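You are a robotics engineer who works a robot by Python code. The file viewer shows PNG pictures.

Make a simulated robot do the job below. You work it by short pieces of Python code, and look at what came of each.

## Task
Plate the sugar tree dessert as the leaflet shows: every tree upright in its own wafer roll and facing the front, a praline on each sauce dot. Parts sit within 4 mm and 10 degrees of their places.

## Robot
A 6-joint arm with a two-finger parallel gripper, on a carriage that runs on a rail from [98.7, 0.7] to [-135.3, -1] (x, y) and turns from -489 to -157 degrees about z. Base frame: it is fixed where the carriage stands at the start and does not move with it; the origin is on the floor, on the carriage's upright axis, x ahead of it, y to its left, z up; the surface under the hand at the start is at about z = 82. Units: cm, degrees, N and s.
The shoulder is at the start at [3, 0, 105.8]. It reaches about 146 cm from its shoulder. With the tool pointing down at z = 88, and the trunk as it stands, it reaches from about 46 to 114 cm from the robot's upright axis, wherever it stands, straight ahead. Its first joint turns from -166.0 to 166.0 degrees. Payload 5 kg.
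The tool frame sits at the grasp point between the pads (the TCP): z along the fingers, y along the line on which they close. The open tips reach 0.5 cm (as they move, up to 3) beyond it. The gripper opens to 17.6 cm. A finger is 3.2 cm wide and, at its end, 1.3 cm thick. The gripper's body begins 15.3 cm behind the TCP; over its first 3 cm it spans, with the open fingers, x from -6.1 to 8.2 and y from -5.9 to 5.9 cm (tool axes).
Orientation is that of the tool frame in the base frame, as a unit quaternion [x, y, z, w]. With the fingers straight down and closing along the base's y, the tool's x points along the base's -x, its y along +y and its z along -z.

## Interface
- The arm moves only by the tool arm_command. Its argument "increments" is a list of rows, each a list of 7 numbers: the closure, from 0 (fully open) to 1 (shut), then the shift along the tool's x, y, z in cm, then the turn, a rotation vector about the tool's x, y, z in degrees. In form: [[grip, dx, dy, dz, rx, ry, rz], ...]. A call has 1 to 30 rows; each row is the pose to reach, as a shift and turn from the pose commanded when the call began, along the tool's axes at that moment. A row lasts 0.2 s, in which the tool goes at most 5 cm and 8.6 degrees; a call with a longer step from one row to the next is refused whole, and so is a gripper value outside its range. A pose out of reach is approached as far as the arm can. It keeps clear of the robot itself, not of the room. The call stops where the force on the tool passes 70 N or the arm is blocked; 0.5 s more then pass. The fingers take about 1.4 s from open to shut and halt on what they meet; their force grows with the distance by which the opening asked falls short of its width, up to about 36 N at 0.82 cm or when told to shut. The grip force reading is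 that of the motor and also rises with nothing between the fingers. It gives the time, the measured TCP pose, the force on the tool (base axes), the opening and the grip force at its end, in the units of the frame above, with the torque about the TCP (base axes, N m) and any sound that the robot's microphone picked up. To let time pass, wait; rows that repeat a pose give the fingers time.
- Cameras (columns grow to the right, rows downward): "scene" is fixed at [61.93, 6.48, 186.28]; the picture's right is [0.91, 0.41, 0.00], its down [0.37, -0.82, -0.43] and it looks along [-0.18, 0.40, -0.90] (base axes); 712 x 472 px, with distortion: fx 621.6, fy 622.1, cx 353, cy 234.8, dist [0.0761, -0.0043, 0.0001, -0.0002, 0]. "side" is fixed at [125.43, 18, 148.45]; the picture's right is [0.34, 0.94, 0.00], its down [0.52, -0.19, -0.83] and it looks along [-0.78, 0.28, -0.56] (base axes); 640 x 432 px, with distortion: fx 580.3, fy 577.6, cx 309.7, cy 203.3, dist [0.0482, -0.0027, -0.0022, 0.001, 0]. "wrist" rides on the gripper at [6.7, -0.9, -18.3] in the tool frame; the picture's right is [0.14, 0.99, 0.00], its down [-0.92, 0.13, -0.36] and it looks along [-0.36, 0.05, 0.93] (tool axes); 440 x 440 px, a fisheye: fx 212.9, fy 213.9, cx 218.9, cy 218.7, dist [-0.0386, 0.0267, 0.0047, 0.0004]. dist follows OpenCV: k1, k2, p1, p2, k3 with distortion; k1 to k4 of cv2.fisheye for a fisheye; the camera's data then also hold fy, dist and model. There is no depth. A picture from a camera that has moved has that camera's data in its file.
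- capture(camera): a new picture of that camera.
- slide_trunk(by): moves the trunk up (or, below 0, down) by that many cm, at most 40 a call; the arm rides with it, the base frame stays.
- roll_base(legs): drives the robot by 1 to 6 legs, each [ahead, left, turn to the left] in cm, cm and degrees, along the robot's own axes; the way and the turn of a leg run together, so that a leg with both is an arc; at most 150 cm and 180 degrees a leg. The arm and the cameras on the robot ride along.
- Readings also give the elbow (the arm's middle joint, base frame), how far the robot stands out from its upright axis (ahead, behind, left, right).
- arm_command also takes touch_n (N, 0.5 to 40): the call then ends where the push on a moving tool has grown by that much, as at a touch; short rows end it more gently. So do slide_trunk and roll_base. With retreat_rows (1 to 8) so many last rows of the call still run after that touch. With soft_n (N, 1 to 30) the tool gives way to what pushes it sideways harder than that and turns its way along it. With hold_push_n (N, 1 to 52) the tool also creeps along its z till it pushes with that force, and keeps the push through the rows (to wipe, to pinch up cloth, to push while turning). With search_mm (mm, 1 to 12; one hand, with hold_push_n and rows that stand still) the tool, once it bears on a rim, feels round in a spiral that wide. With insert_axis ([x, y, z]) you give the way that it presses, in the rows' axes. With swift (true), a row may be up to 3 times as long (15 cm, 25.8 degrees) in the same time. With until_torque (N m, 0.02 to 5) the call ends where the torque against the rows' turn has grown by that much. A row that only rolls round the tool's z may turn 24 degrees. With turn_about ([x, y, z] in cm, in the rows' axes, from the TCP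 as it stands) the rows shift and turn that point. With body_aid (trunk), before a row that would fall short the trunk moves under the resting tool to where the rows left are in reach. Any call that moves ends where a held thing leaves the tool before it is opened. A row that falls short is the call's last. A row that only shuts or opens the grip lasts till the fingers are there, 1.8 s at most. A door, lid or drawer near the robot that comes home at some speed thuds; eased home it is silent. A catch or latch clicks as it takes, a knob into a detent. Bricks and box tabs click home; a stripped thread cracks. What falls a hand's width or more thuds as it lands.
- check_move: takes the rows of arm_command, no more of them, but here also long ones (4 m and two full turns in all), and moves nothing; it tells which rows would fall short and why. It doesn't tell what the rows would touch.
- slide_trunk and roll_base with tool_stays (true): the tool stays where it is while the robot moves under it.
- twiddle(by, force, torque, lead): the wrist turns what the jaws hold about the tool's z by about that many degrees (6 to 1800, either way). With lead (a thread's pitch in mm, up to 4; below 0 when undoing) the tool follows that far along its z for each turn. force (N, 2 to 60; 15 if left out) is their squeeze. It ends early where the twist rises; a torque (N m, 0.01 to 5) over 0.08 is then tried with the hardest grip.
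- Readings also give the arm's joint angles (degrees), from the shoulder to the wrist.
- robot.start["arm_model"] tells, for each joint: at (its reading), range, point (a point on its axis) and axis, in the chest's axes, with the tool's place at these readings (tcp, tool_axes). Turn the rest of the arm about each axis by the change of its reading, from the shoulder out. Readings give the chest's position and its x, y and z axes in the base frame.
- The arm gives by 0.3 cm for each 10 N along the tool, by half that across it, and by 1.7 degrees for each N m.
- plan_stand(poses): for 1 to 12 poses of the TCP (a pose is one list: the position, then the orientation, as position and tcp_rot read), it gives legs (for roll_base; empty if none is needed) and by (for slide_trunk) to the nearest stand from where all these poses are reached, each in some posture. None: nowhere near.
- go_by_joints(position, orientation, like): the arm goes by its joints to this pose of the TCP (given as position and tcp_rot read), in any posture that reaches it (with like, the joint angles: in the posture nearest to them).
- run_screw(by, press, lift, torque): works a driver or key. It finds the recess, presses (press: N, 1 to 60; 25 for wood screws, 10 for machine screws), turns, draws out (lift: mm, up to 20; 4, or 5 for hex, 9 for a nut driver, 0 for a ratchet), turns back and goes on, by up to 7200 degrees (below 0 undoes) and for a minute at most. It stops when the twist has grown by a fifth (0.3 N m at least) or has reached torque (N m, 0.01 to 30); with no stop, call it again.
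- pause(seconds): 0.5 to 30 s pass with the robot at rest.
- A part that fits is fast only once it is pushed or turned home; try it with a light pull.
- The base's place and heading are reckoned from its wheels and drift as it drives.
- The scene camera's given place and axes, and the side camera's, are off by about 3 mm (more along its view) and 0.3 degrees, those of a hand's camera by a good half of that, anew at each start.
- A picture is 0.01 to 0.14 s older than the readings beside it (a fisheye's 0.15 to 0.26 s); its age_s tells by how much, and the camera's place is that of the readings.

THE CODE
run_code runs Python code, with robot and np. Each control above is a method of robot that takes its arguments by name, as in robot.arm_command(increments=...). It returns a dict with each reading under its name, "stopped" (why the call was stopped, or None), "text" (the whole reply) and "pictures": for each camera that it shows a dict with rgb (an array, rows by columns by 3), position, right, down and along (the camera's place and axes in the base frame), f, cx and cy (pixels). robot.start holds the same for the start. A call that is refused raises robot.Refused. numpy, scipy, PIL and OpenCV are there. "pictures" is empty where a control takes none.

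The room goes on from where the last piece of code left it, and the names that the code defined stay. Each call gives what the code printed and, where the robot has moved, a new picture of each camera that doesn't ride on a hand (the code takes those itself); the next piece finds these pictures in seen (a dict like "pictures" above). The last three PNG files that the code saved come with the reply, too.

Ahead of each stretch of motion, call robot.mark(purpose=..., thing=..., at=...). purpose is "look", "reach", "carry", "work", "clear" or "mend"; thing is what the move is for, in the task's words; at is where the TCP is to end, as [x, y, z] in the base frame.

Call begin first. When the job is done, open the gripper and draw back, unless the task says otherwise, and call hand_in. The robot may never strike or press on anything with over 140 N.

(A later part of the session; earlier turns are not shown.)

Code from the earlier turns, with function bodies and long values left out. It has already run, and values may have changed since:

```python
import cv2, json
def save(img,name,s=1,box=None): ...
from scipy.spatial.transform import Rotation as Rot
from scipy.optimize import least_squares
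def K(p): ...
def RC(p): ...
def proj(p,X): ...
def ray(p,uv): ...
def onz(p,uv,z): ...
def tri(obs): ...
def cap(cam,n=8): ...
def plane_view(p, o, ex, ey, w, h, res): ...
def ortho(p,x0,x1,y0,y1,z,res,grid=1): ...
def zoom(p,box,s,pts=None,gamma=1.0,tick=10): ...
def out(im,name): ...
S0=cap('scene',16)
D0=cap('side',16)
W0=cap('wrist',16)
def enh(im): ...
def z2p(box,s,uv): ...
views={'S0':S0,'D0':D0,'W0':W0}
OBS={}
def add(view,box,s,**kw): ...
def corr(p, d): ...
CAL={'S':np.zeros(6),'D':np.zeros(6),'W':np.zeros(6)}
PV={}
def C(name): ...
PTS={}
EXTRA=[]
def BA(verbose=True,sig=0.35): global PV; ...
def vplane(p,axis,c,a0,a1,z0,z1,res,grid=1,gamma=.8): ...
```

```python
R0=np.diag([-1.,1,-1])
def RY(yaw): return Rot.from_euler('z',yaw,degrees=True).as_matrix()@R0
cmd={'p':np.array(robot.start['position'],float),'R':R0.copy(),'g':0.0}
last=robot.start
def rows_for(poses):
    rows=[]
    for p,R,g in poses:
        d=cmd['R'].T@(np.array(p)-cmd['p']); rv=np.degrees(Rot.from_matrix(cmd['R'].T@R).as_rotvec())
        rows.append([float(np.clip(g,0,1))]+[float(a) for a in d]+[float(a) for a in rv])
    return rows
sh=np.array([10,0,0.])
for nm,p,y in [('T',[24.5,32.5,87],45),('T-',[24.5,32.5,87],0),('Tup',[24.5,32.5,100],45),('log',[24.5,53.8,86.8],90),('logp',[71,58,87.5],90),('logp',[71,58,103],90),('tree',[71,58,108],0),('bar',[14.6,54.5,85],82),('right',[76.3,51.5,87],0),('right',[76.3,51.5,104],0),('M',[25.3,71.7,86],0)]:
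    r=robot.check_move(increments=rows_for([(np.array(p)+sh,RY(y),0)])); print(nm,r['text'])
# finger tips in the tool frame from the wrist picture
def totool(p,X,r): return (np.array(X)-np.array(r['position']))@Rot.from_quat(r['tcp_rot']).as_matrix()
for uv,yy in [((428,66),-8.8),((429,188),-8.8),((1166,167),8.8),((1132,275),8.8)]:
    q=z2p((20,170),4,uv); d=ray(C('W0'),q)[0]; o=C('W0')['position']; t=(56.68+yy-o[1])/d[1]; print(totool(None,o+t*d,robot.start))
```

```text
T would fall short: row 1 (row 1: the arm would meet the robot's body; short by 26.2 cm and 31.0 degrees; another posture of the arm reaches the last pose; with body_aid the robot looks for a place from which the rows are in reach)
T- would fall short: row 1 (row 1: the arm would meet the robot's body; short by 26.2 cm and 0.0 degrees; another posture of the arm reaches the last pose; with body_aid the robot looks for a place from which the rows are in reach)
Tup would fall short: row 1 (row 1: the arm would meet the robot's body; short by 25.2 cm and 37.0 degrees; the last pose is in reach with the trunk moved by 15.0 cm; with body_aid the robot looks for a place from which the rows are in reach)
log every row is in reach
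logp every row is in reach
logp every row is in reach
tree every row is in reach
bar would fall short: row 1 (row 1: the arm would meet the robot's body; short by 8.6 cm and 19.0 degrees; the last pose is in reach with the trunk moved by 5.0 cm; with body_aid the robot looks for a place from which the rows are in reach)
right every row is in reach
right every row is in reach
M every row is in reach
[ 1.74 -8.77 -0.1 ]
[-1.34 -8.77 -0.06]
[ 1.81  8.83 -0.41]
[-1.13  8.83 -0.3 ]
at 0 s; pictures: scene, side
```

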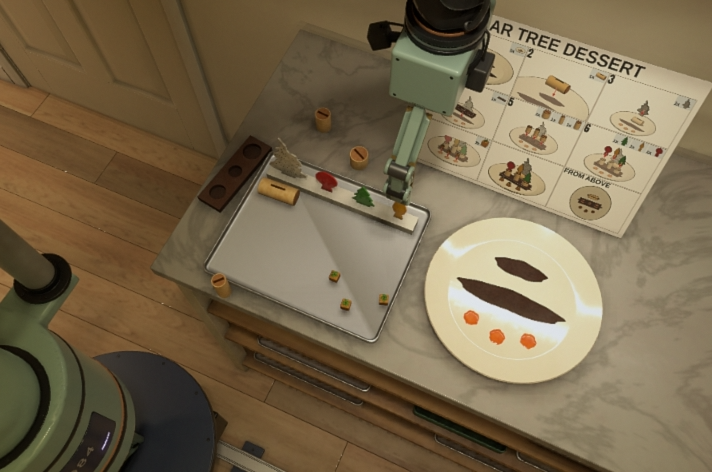

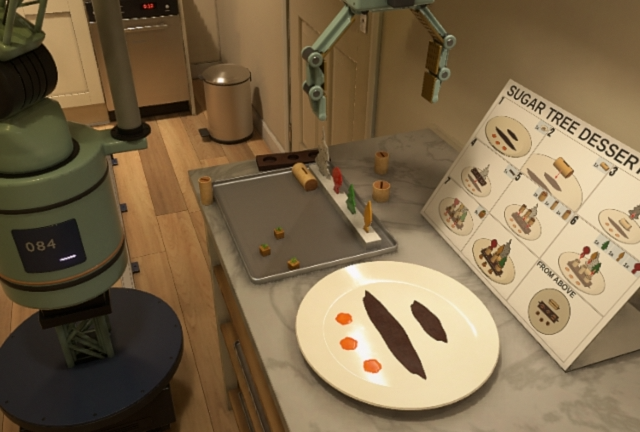

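```python
print(tri([(C('S0'),(42,280)),(C('D0'),(128,132))]))
def chk(p,y,via=None):
    ps=[(np.array(v,float),RY(y),0) for v in (via or [])]+[(np.array(p,float),RY(y),0)]
    return robot.check_move(increments=rows_for(ps))['text']
for dx in [10,15,20,25]:
    for nm,p,y in [('T',[24.5,32.5,87],45),('Tup',[24.5,32.5,100],45),('bar',[14.6,54.5,85],82),('barup',[14.6,54.5,100],82),('logp',[71,58,103],90),('right',[76.3,51.5,104],0)]:
        print(dx,nm,chk(np.array(p)+[dx,0,0],y))
for r in [46,50,55,60,65]:
    for az in [20,45,70]:
        print(r,az,chk([r*np.cos(np.radians(az)),r*np.sin(np.radians(az)),87],0)[:150])
```

```text
(array([-2.07, 20.52, 87.99]), [array([-0.4,  0.8]), array([ 0.6, -0.2])])
10 T would fall short: row 1 (row 1: the arm would meet the robot's body; short by 26.2 cm and 31.0 degrees; another posture of the arm reaches the last pose; with body_aid the robot looks for a place from which the rows are in reach)
10 Tup would fall short: row 1 (row 1: the arm would meet the robot's body; short by 25.2 cm and 37.0 degrees; the last pose is in reach with the trunk moved by 15.0 cm; with body_aid the robot looks for a place from which the rows are in reach)
10 bar would fall short: row 1 (row 1: the arm would meet the robot's body; short by 8.6 cm and 19.0 degrees; the last pose is in reach with the trunk moved by 5.0 cm; with body_aid the robot looks for a place from which the rows are in reach)
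10 barup would fall short: row 1 (row 1: the arm would meet the robot's body; short by 21.6 cm and 63.0 degrees; the last pose is in reach with the trunk moved by 20.0 cm; with body_aid the robot looks for a place from which the rows are in reach)
10 logp every row is in reach
10 right every row is in reach
15 T every row is in reach
15 Tup would fall short: row 1 (row 1: the arm would meet the robot's body; short by 22.1 cm and 35.0 degrees; the last pose is in reach with the trunk moved by 10.0 cm; with body_aid the robot looks for a place from which the rows are in reach)
15 bar every row is in reach
15 barup would fall short: row 1 (row 1: the arm would meet the robot's body; short by 16.3 cm and 58.0 degrees; the last pose is in reach with the trunk moved by 15.0 cm; with body_aid the robot looks for a place from which the rows are in reach)
15 logp every row is in reach
15 right every row is in reach
20 T every row is in reach
20 Tup would fall short: row 1 (row 1: the arm would meet the robot's body; short by 18.7 cm and 31.0 degrees; the last pose is in reach with the trunk moved by 5.0 cm; with body_aid the robot looks for a place from which the rows are in reach)
20 bar every row is in reach
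20 barup would fall short: row 1 (row 1: the arm would meet the robot's body; short by 10.0 cm and 43.0 degrees; the last pose is in reach with the trunk moved by 5.0 cm; with body_aid the robot looks for a place from which the rows are in reach)
20 logp every row is in reach
20 right every row is in reach
25 T every row is in reach
25 Tup would fall short: row 1 (row 1: the arm would meet the robot's body; short by 12.7 cm and 22.0 degrees; another posture of the arm reaches the last pose; with body_aid the robot looks for a place from which the rows are in reach)
25 bar every row is in reach
25 barup every row is in reach
25 logp would fall short: row 1 (row 1: the arm is stretched; short by 1.8 cm and 3.0 degrees; the last pose is in reach with the trunk moved by 5.0 cm; with body_aid the robot looks for a place from which the rows are in reach)
25 right would fall short: row 1 (row 1: the arm is stretched; short by 4.0 cm and 0.0 degrees; the last pose is in reach with the trunk moved by 15.0 cm; with body_aid the robot looks for a place from which the rows are in reach)
46 20 would fall short: row 1 (row 1: the arm would meet the robot's body; short by 35.1 cm and 0.0 degrees; another posture of the arm reaches the last pos
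46 45 would fall short: row 1 (row 1: the arm would meet the robot's body; short by 28.5 cm and 0.0 degrees; another posture of the arm reaches the last pos
46 70 would fall short: row 1 (row 1: the arm would meet the robot's body; short by 36.9 cm and 0.0 degrees; the last pose is in reach with the trunk moved 
50 20 every row is in reach
50 45 would fall short: row 1 (row 1: the arm would meet the robot's body; short by 20.1 cm and 0.0 degrees; another posture of the arm reaches the last pos
50 70 would fall short: row 1 (row 1: the arm would meet the robot's body; short by 34.0 cm and 0.0 degrees; the last pose is in reach with the trunk moved 
55 20 every row is in reach
55 45 every row is in reach
55 70 would fall short: row 1 (row 1: the arm would meet the robot's body; short by 30.2 cm and 0.0 degrees; the last pose is in reach with the trunk moved 
60 20 every row is in reach
60 45 every row is in reach
60 70 would fall short: row 1 (row 1: the arm would meet the robot's body; short by 25.4 cm and 0.0 degrees; the last pose is in reach with the trunk moved 
65 20 every row is in reach
65 45 every row is in reach
65 70 would fall short: row 1 (row 1: the arm would meet the robot's body; short by 14.5 cm and 0.0 degrees; the last pose is in reach with the trunk moved
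at 0 s; pictures: scene, side
```

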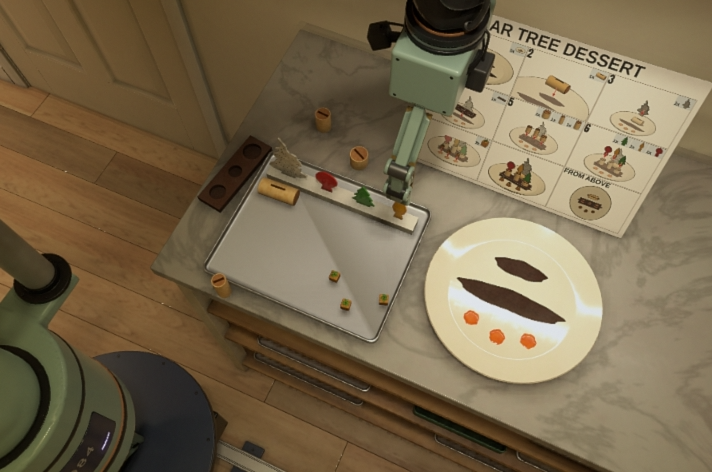

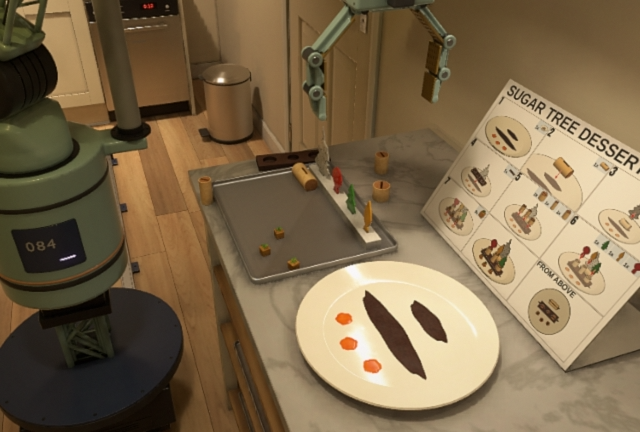

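```python
def emu(p,y,dx,th):
    q=Rot.from_euler('z',-th,degrees=True).apply(np.array(p,float)+[dx,0,0]); return q,y-th
tests=[('T',[24.5,32.5,86],49),('Tup',[24.5,32.5,101],49),('bar',[14.6,54.5,85],81),('barup',[14.6,54.5,103],81),('logup',[24.5,53.8,104],92),('tree',[24.5,58,108],0),('M',[25.3,71.7,104],0),('logp',[71,58,108],0),('right',[76.3,51.5,106],0),('right',[76.3,45.5,86],0)]
for dx,th in [(12,20),(15,15),(15,20),(15,25),(12,30),(15,30),(18,20)]:
    res=[]
    for nm,p,y in tests:
        t=chk(*emu(p,y,dx,th)); 
        if 'every row' not in t: res.append(nm+':'+t[32:75])
    print(dx,th,res)
```

```text
12 20 ["Tup:the arm would meet the robot's body; short ", "barup:the arm would meet the robot's body; short "]
15 15 ["Tup:the arm would meet the robot's body; short ", "barup:the arm would meet the robot's body; short "]
15 20 ["Tup:the arm would meet the robot's body; short ", "barup:the arm would meet the robot's body; short "]
15 25 ["Tup:the arm would meet the robot's body; short ", "barup:the arm would meet the robot's body; short "]
12 30 ["Tup:the arm would meet the robot's body; short ", "barup:the arm would meet the robot's body; short "]
15 30 ["Tup:the arm would meet the robot's body; short "]
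18 20 ["Tup:the arm would meet the robot's body; short ", "barup:the arm would meet the robot's body; short "]
at 0 s; pictures: scene, side
```

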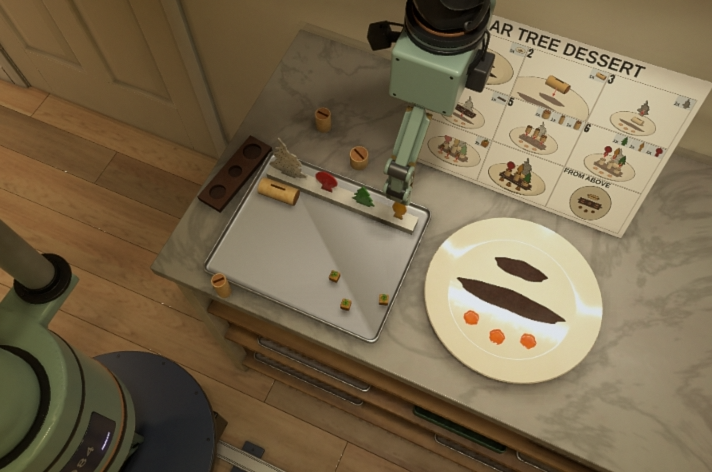

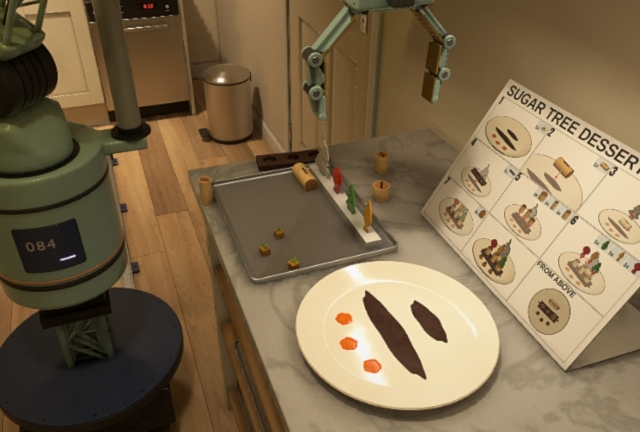

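```python
for dx,th,up in [(15,0,15),(15,0,20),(15,0,25),(18,0,15),(18,0,20),(12,0,25),(12,0,30),(15,20,15),(12,20,20),(15,15,20)]:
    res=[]
    for nm,p,y in tests:
        q,yy=emu(p,y,dx,th); t=chk(q-[0,0,up],yy); 
        if 'every row' not in t: res.append(nm+':'+t[32:85])
    print(dx,th,up,res)
```

```text
15 0 15 []
15 0 20 []
15 0 25 []
18 0 15 []
18 0 20 []
12 0 25 []
12 0 30 []
15 20 15 []
12 20 20 []
15 15 20 []
at 0 s; pictures: scene, side
```

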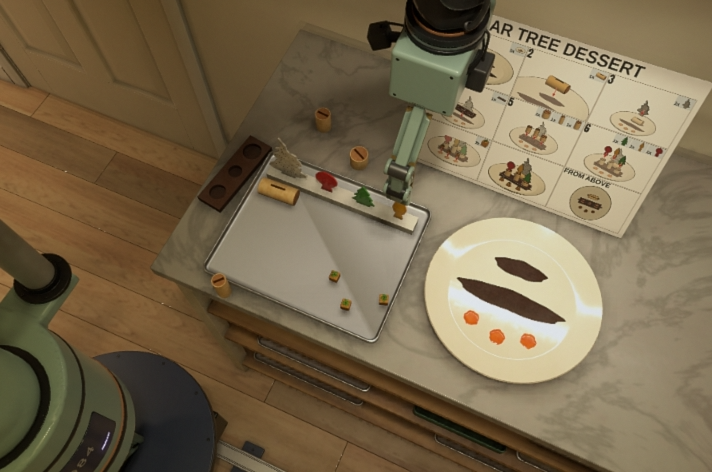

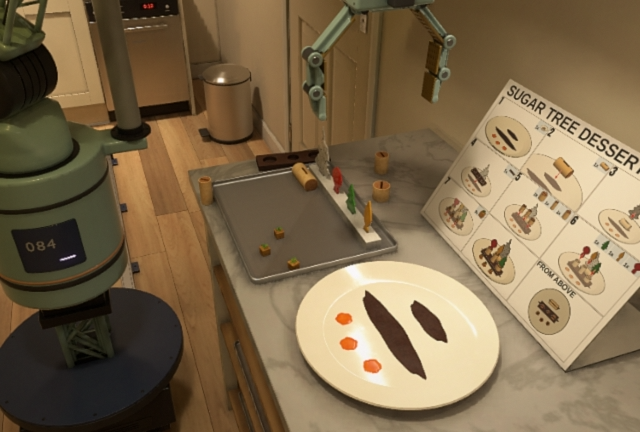

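```python
robot.mark(purpose='reach',thing='lying wafer roll',at=[35.1,56.6,110.7])
r=robot.slide_trunk(by=20,tool_stays=True); print(r['text'])
r=robot.roll_base(legs=[[-15,-0.1,0]]); print(r['text'])
last=r
views['W1']=cap('wrist',16); views['S1']=cap('scene',8); views['D1']=cap('side',8)
print({a:b for a,b in views['W1'].items() if a not in('rgb','f32')})
out(zoom(views['W1'],(0,0,440,440),3,tick=20),'a.png')
```

```text
t: 3.5
position: [50.04, 56.73, 110.61]
tcp_rot: [0.0, 1.0, 0.0, 0.0]
contact_force: [0.3, -0.4, -0.3]
ft_torque: [0.0, 0.02, -0.02]
width: 17.59
finger_force: 0.0
joint angles: [-50.3, 34.0, 0.0, 106.0, 0.0, 40.1, 50.3]
elbow: [28.27, 30.77, 176.8]
trunk travel left (down, up): [-22.5, 12.5]
robot x, y, heading: [-0.18, -0.04, 0.1]
stands out: [121.8, 158.4, 68.7, 24.7]
chest position: [0.01, -0.07, 125.68]
chest axes: [[1.0, 0.0, 0.0], [0.0, 1.0, 0.0], [0.0, 0.0, 1.0]]
t: 5.2
position: [35.31, 56.67, 110.64]
tcp_rot: [-0.001, 1.0, 0.0, 0.0]
contact_force: [0.1, 0.7, -0.6]
ft_torque: [-0.02, 0.02, -0.02]
width: 17.59
finger_force: 0.2
joint angles: [-50.3, 33.9, 0.0, 106.0, 0.0, 40.1, 50.3]
elbow: [13.82, 30.44, 177.25]
trunk travel left (down, up): [-22.4, 12.6]
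robot x, y, heading: [-15.19, -0.22, 0.2]
stands out: [136.5, 143.7, 68.7, 24.7]
chest position: [-14.66, -0.06, 125.67]
chest axes: [[1.0, 0.0015, -0.0001], [-0.0015, 1.0, -0.0001], [0.0001, 0.0001, 1.0]]
{'position': array([ 28.6 ,  55.78, 129.08]), 'right': array([-0.14,  0.99, -0.  ]), 'down': array([0.92, 0.13, 0.36]), 'along': array([ 0.36,  0.05, -0.93]), 'f': 212.9, 'cx': 218.9, 'cy': 218.7, 'fy': 213.9, 'dist': array([-0.04,  0.03,  0.  ,  0.  ]), 'model': 'fisheye', 'age_s': 0.241, 'sd': np.float32(3.800907)}
at 5 s; pictures: scene, side, a.png
```

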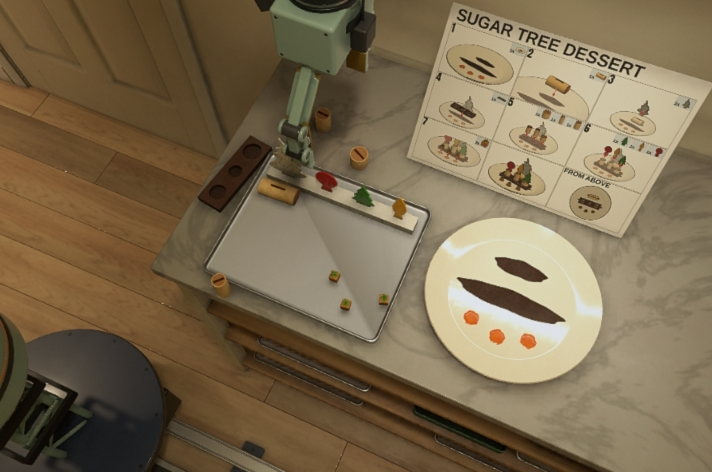

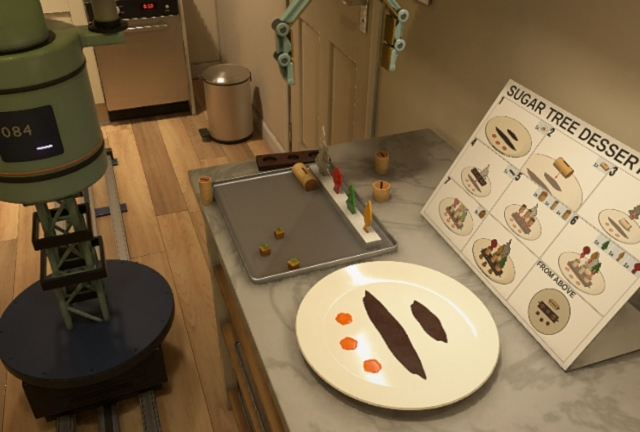

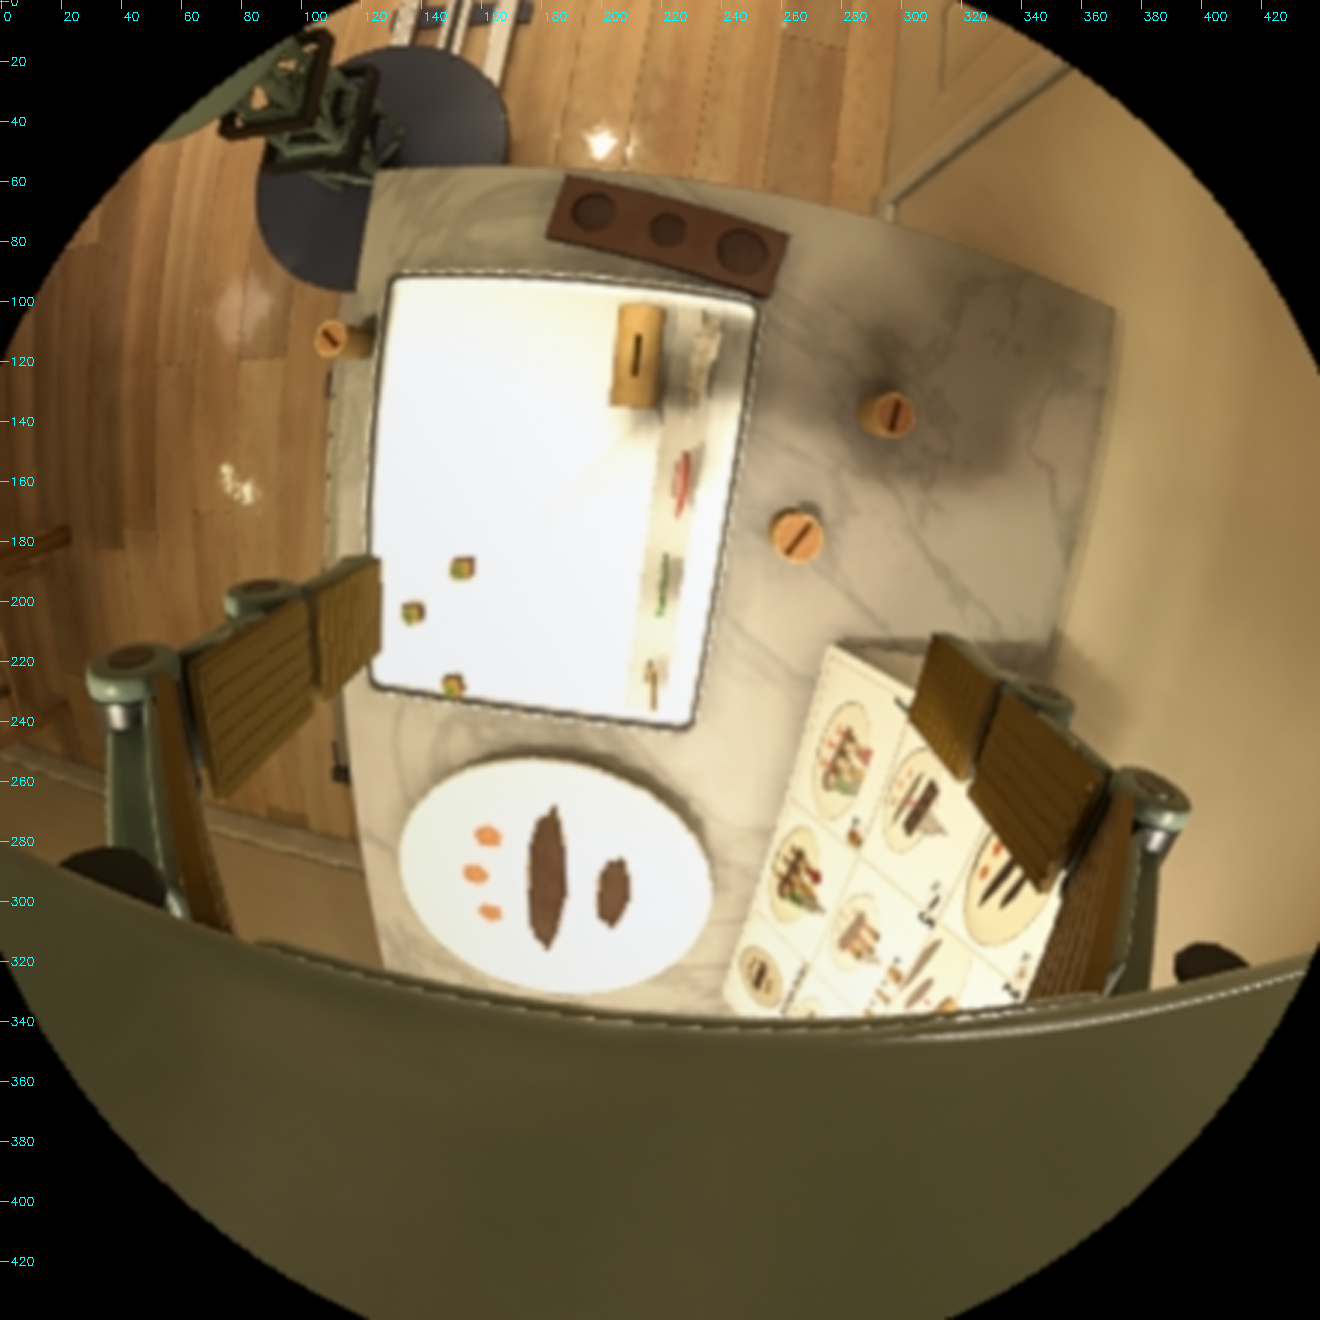

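```python
cmd={'p':np.array([35.31,56.67,110.68]),'R':RY(0.09),'g':0.0,'yaw':0.09}
LOG=[]
def path(wps,vmax=4.0,wmax=8.0,rad=4.0,acc=1.3,start=None):
    # wps: (x,y,z,yaw,g); rounded corners, eased speed
    P=[np.r_[cmd['p'],cmd['yaw'],cmd['g']] if start is None else np.array(start,float)]+[np.array(w,float) for w in wps]
    def ln(a,b): return max(np.linalg.norm(a[:3]-b[:3]),abs(a[3]-b[3])*vmax/wmax,abs(a[4]-b[4])*vmax/0.14*0.5,1e-9)
    D=[P[0]]
    for i in range(1,len(P)-1):
        l0=np.linalg.norm((P[i]-P[i-1])[:3])+1e-9; l1=np.linalg.norm((P[i+1]-P[i])[:3])+1e-9
        a=P[i]+(P[i-1]-P[i])*min(rad/l0,0.5); b=P[i]+(P[i+1]-P[i])*min(rad/l1,0.5)
        D+=[(1-t)**2*a+2*t*(1-t)*P[i]+t*t*b for t in np.linspace(0,1,15)]
    D.append(P[-1]); D=np.array(D)
    s=np.r_[0,np.cumsum([ln(D[i],D[i+1]) for i in range(len(D)-1)])]; L=s[-1]
    for n in range(1,200):
        v=np.array([min(vmax,acc*(k+1)*0.9,acc*(n-k)*0.75) for k in range(n)])
        if v.sum()>=L: break
    ss=np.cumsum(v)/v.sum()*L
    return np.array([[np.interp(t,s,D[:,j]) for j in range(5)] for t in ss])
def run(Q,check=True,quiet=False,**kw):
    global last
    Q=np.atleast_2d(Q)
    for i in range(0,len(Q),30):
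        q=Q[i:i+30]
        rows=rows_for([(a[:3],RY(a[3]),a[4]) for a in q])
        if check:
            t=robot.check_move(increments=rows)['text']
            if 'every row' not in t: raise Exception(t)
        r=robot.arm_command(increments=rows,**kw); last=r
        if r['stopped']:
            cmd.update(p=np.array(r['position'],float),g=q[-1][4]); print('STOPPED',r['stopped'])
            break
        a=q[-1]; cmd.update(p=a[:3].copy(),R=RY(a[3]),g=a[4],yaw=a[3])
    show(r); return r
def yaw_of(r):
    M=Rot.from_quat(r['tcp_rot']).as_matrix()@R0.T
    return Rot.from_matrix(M).as_euler('xyz',degrees=True)
def show(r):
    LOG.append((dict(cmd),{k:v for k,v in r.items() if k!='pictures'}))
    print('t',r['t'],'pos',r['position'],'cmd',cmd['p'],'rpy',yaw_of(r),'F',r['contact_force'],'T',r['ft_torque'],'w',r['width'],'ff',r['finger_force'],[l for l in r['text'].split('\n') if 'sound' in l or 'heard' in l or 'mean' in l])
def look(n,sd=True):
    views['W%d'%n]=cap('wrist',16); views['W%d'%n]['read']={k:v for k,v in last.items() if k!='pictures'}; views['W%d'%n]['cmd']=dict(cmd)
    if sd: views['S%d'%n]=cap('scene',8); views['D%d'%n]=cap('side',8)
robot.mark(purpose='reach',thing='lying wafer roll',at=[24.45,53.8,86.8])
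Q=path([(24.45,53.7,101,92,0.5),(24.45,53.7,94,92,0.5)]); print(len(Q))
r=run(Q); print(r['text']); look(2)
out(zoom(views['W2'],(0,0,440,440),3,tick=20),'a.png')
```

```text
16
t 9.1 pos [24.34, 53.69, 93.87] cmd [24.45 53.7  94.  ] rpy [-0.17 -0.32 92.11] F [0.2, -0.1, 0.4] T [0.0, 0.01, 0.02] w 8.79 ff 0.0 []
t: 9.1
position: [24.34, 53.69, 93.87]
tcp_rot: [0.72, -0.694, -0.001, -0.003]
contact_force: [0.2, -0.1, 0.4]
ft_torque: [0.0, 0.01, 0.02]
width: 8.79
finger_force: 0.0
joint angles: [-56.0, 41.9, 0.0, 121.4, 0.3, 16.3, -36.4]
elbow: [14.04, 38.8, 171.05]
joints allow a turn about the tool's z of: [210.0, -130.0]
trunk travel left (down, up): [-22.4, 12.6]
robot x, y, heading: [-15.24, -0.22, 0.2]
stands out: [136.5, 143.6, 60.4, 24.7]
chest position: [-14.71, -0.05, 125.67]
chest axes: [[1.0, 0.0015, -0.0001], [-0.0015, 1.0, -0.0001], [0.0001, 0.0001, 1.0]]
at 9 s; pictures: scene, side, a.png
```

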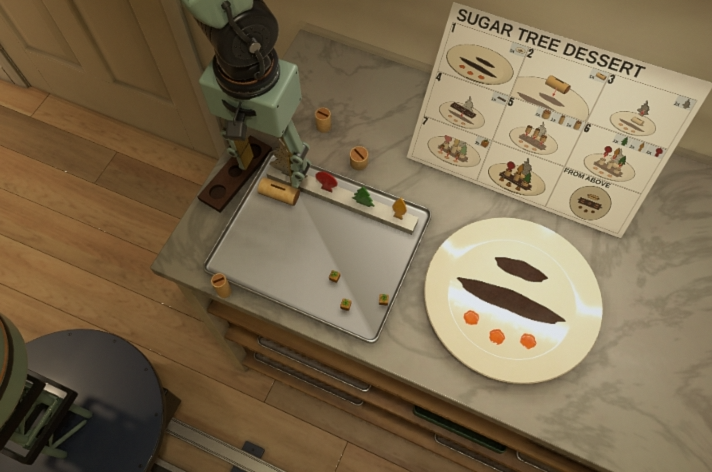

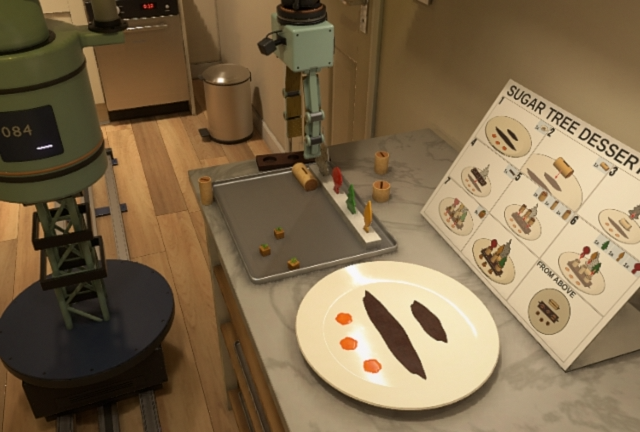

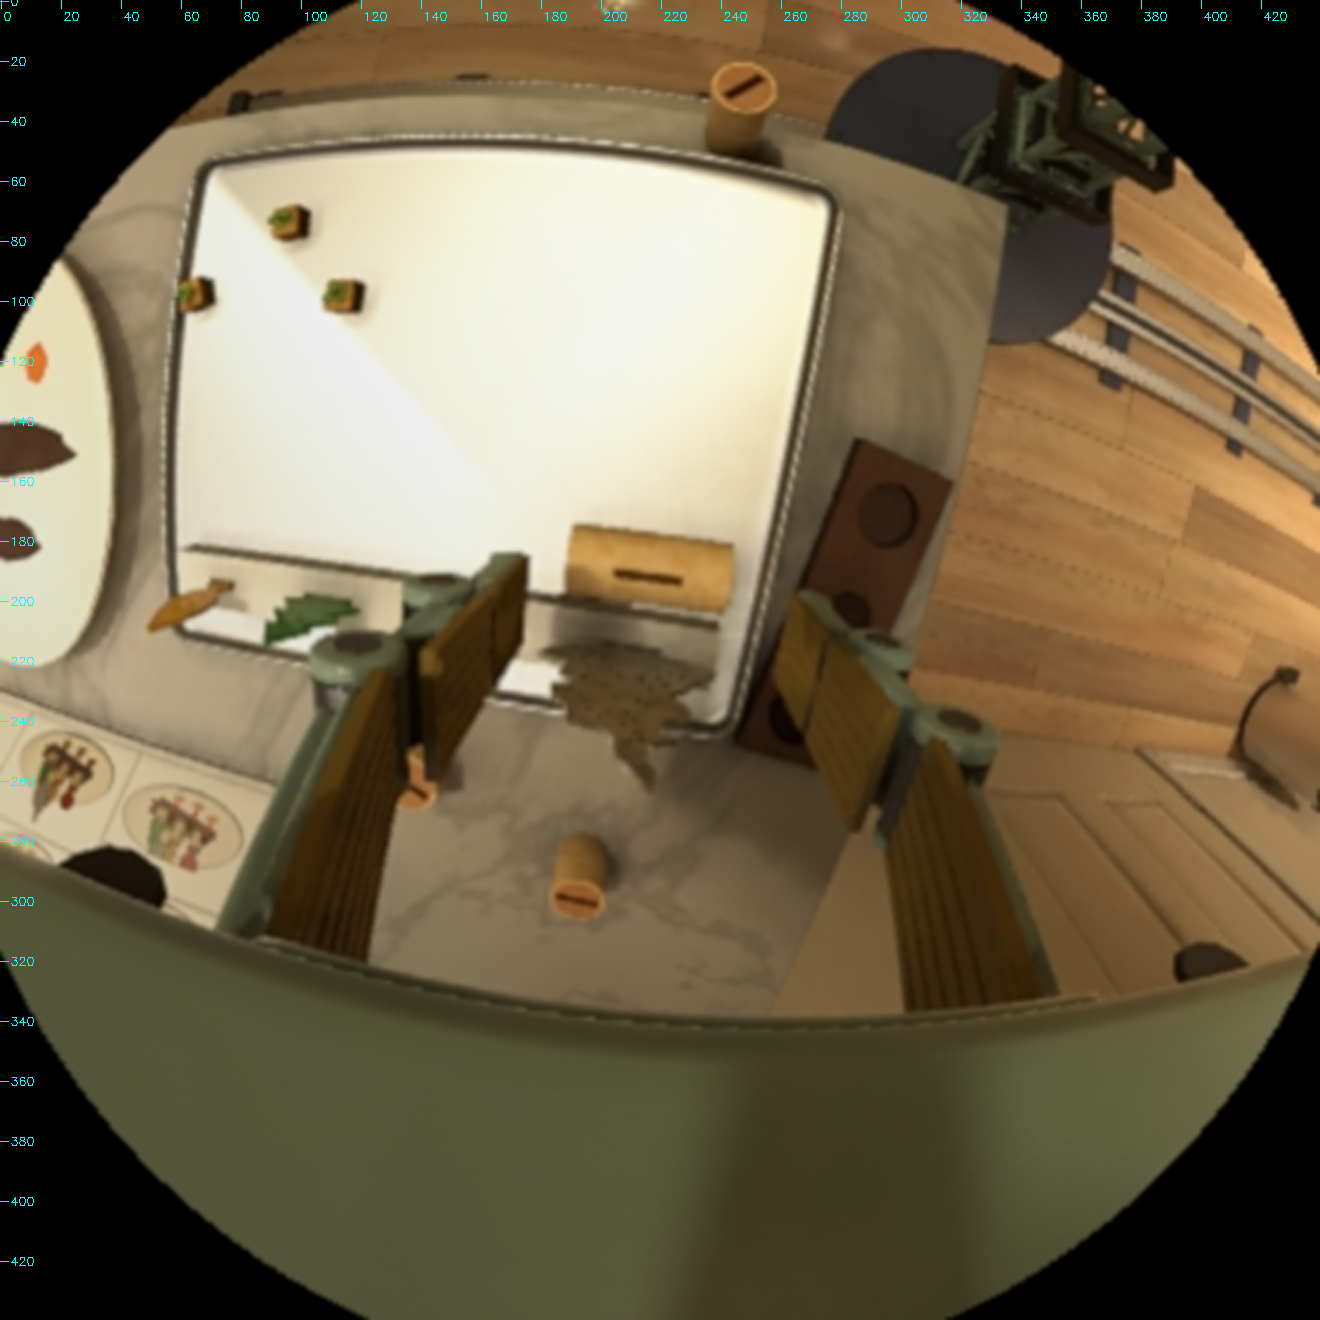

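```python
from scipy import ndimage as ndi
def patch(p,X,h,res=30):
    n=int(2*h*res)+1; a=np.linspace(-h,h,n); xx,yy=np.meshgrid(a,-a)
    m=proj(p,np.c_[X[0]+xx.ravel(),X[1]+yy.ravel(),np.full(xx.size,X[2])]).astype(np.float32).reshape(n,n,2)
    return cv2.remap(p['f32'],m[...,0],m[...,1],cv2.INTER_CUBIC),xx,yy
def blob(p,X,kind,h=2.0,lim=None):
    im,xx,yy=patch(p,X,h)
    if kind=='slot': v=-im[...,0]; near=np.hypot(xx,yy)<0.6; bg=np.median(v[np.hypot(xx,yy)<1.0])
    if kind=='dot': v=-im[...,2]; near=np.hypot(xx,yy)<0.6; bg=np.median(v[(np.hypot(xx,yy)>1.6)&(np.hypot(xx,yy)<2)])
    pk=np.percentile(v[near],97) if kind=='slot' else np.median(v[near])
    if kind=='slot': bg=np.percentile(v[np.hypot(xx,yy)<1.0],25)
    m=v>(pk+bg)/2
    if lim: m&=np.hypot(xx,yy)<lim
    lab,n=ndi.label(m); i=np.argmax(np.where(near,v,-1e9)); m=lab==lab.ravel()[i]
    x=xx[m];y=yy[m]; c=np.array([x.mean(),y.mean()]); w,V=np.linalg.eigh(np.cov(x,y)); ang=(np.degrees(np.arctan2(V[1,1],V[0,1]))+90)%180-90
    Y=np.r_[X[:2]+c,X[2]]
    vis=np.clip(im,0,255).astype(np.uint8).copy(); vis[m^ndi.binary_erosion(m)]=(0,255,255)
    return Y,ang,np.sqrt(12*w[::-1]),vis
def auto(vs,keys,store=True,name='a.png'):
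    rows=[]
    for v in vs:
        row=[]
        for k in keys:
            try:
                Y,ang,sz,vis=blob(C(v),PTS[k],'dot' if k.startswith('dot') else 'slot',lim={'rT':1.2,'rM':1.35,'rW':1.6}.get(k))
                uv=proj(C(v),Y)[0]
                print(v,k,Y,'ang %.1f'%ang,sz)
                if store: OBS.setdefault(k,{})[v]=tuple(uv)
            except Exception as e: vis=np.zeros((121,121,3),np.uint8); print(v,k,'fail')
            row.append(vis)
        rows.append(np.hstack(row))
    return rows
def stack(rows,s=1.5):
    w=max(r.shape[1] for r in rows); im=np.vstack([np.pad(r,((0,2),(0,w-r.shape[1]),(0,0))) for r in rows]); return cv2.resize(im,None,fx=s,fy=s)
rows=auto(['S0','D0','W0','W1'],['rM','rW','rT','log','dot1','dot2','dot3'])
rows+=auto(['W2'],['rM','rT','log','dot1'])
out(stack(rows),'a.png')
out(zoom(views['W2'],(160,135,330,275),8),'b.png')
out(zoom(views['W1'],(170,50,280,150),10),'c.png')
```

```text
S0 rM [25.29 71.73 86.63] ang -5.4 [2.29 0.45]
S0 rW [35.22 66.82 85.5 ] ang -27.4 [2.75 0.43]
S0 rT [24.48 32.51 87.92] ang 48.6 [1.82 0.42]
S0 log [24.42 53.86 85.65] ang 2.0 [2.78 0.44]
S0 dot1 [65.86 45.48 83.32] ang -8.0 [2.23 2.19]
S0 dot2 [70.88 44.13 83.35] ang -27.3 [2.24 2.17]
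S0 dot3 [75.87 45.55 83.33] ang -17.5 [2.24 2.16]
D0 rM [25.33 71.68 86.63] ang -6.3 [1.79 0.46]
D0 rW [35.14 66.8  85.5 ] ang -28.7 [2.57 0.43]
D0 rT [24.5  32.46 87.92] ang 48.6 [1.68 0.59]
D0 log [24.36 53.84 85.65] ang 1.3 [2.64 0.47]
D0 dot1 [65.85 45.45 83.32] ang -57.9 [2.21 2.13]
D0 dot2 [70.91 44.05 83.35] ang 40.6 [2.2  2.17]
D0 dot3 [75.91 45.56 83.33] ang 74.8 [2.28 2.16]
W0 rM [25.29 71.68 86.63] ang -4.7 [2.17 0.5 ]
W0 rW [35.22 66.78 85.5 ] ang -27.5 [2.63 0.47]
W0 rT [24.53 32.5  87.92] ang 49.5 [1.66 0.44]
W0 log [24.45 53.83 85.65] ang 1.9 [2.68 0.42]
W0 dot1 [65.97 45.4  83.32] ang 76.7 [2.14 2.05]
W0 dot2 [70.94 44.06 83.35] ang -81.4 [2.14 2.08]
W0 dot3 [75.94 45.47 83.33] ang -52.9 [2.04 2.01]
W1 rM [25.24 71.57 86.63] ang -5.2 [2.06 0.52]
W1 rW [35.25 66.6  85.5 ] ang -28.3 [2.73 0.5 ]
W1 rT [24.45 32.26 87.92] ang 50.1 [1.67 0.48]
W1 log [24.52 53.7  85.65] ang 2.8 [2.78 0.45]
W1 dot1 [65.93 45.21 83.32] ang -69.3 [2.14 2.03]
W1 dot2 [70.93 43.88 83.35] ang -67.0 [2.1  2.01]
W1 dot3 [75.96 45.31 83.33] ang 87.4 [2.   1.92]
W2 rM [25.55 71.56 86.63] ang -4.4 [2.09 0.53]
W2 rT [24.75 32.57 87.92] ang 48.2 [1.73 0.39]
W2 log [24.79 53.77 85.65] ang 2.7 [2.84 0.38]
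W2 dot1 [66.31 45.47 83.32] ang -89.6 [2.14 2.12]
at 9 s; pictures: a.png, b.png, c.png
```

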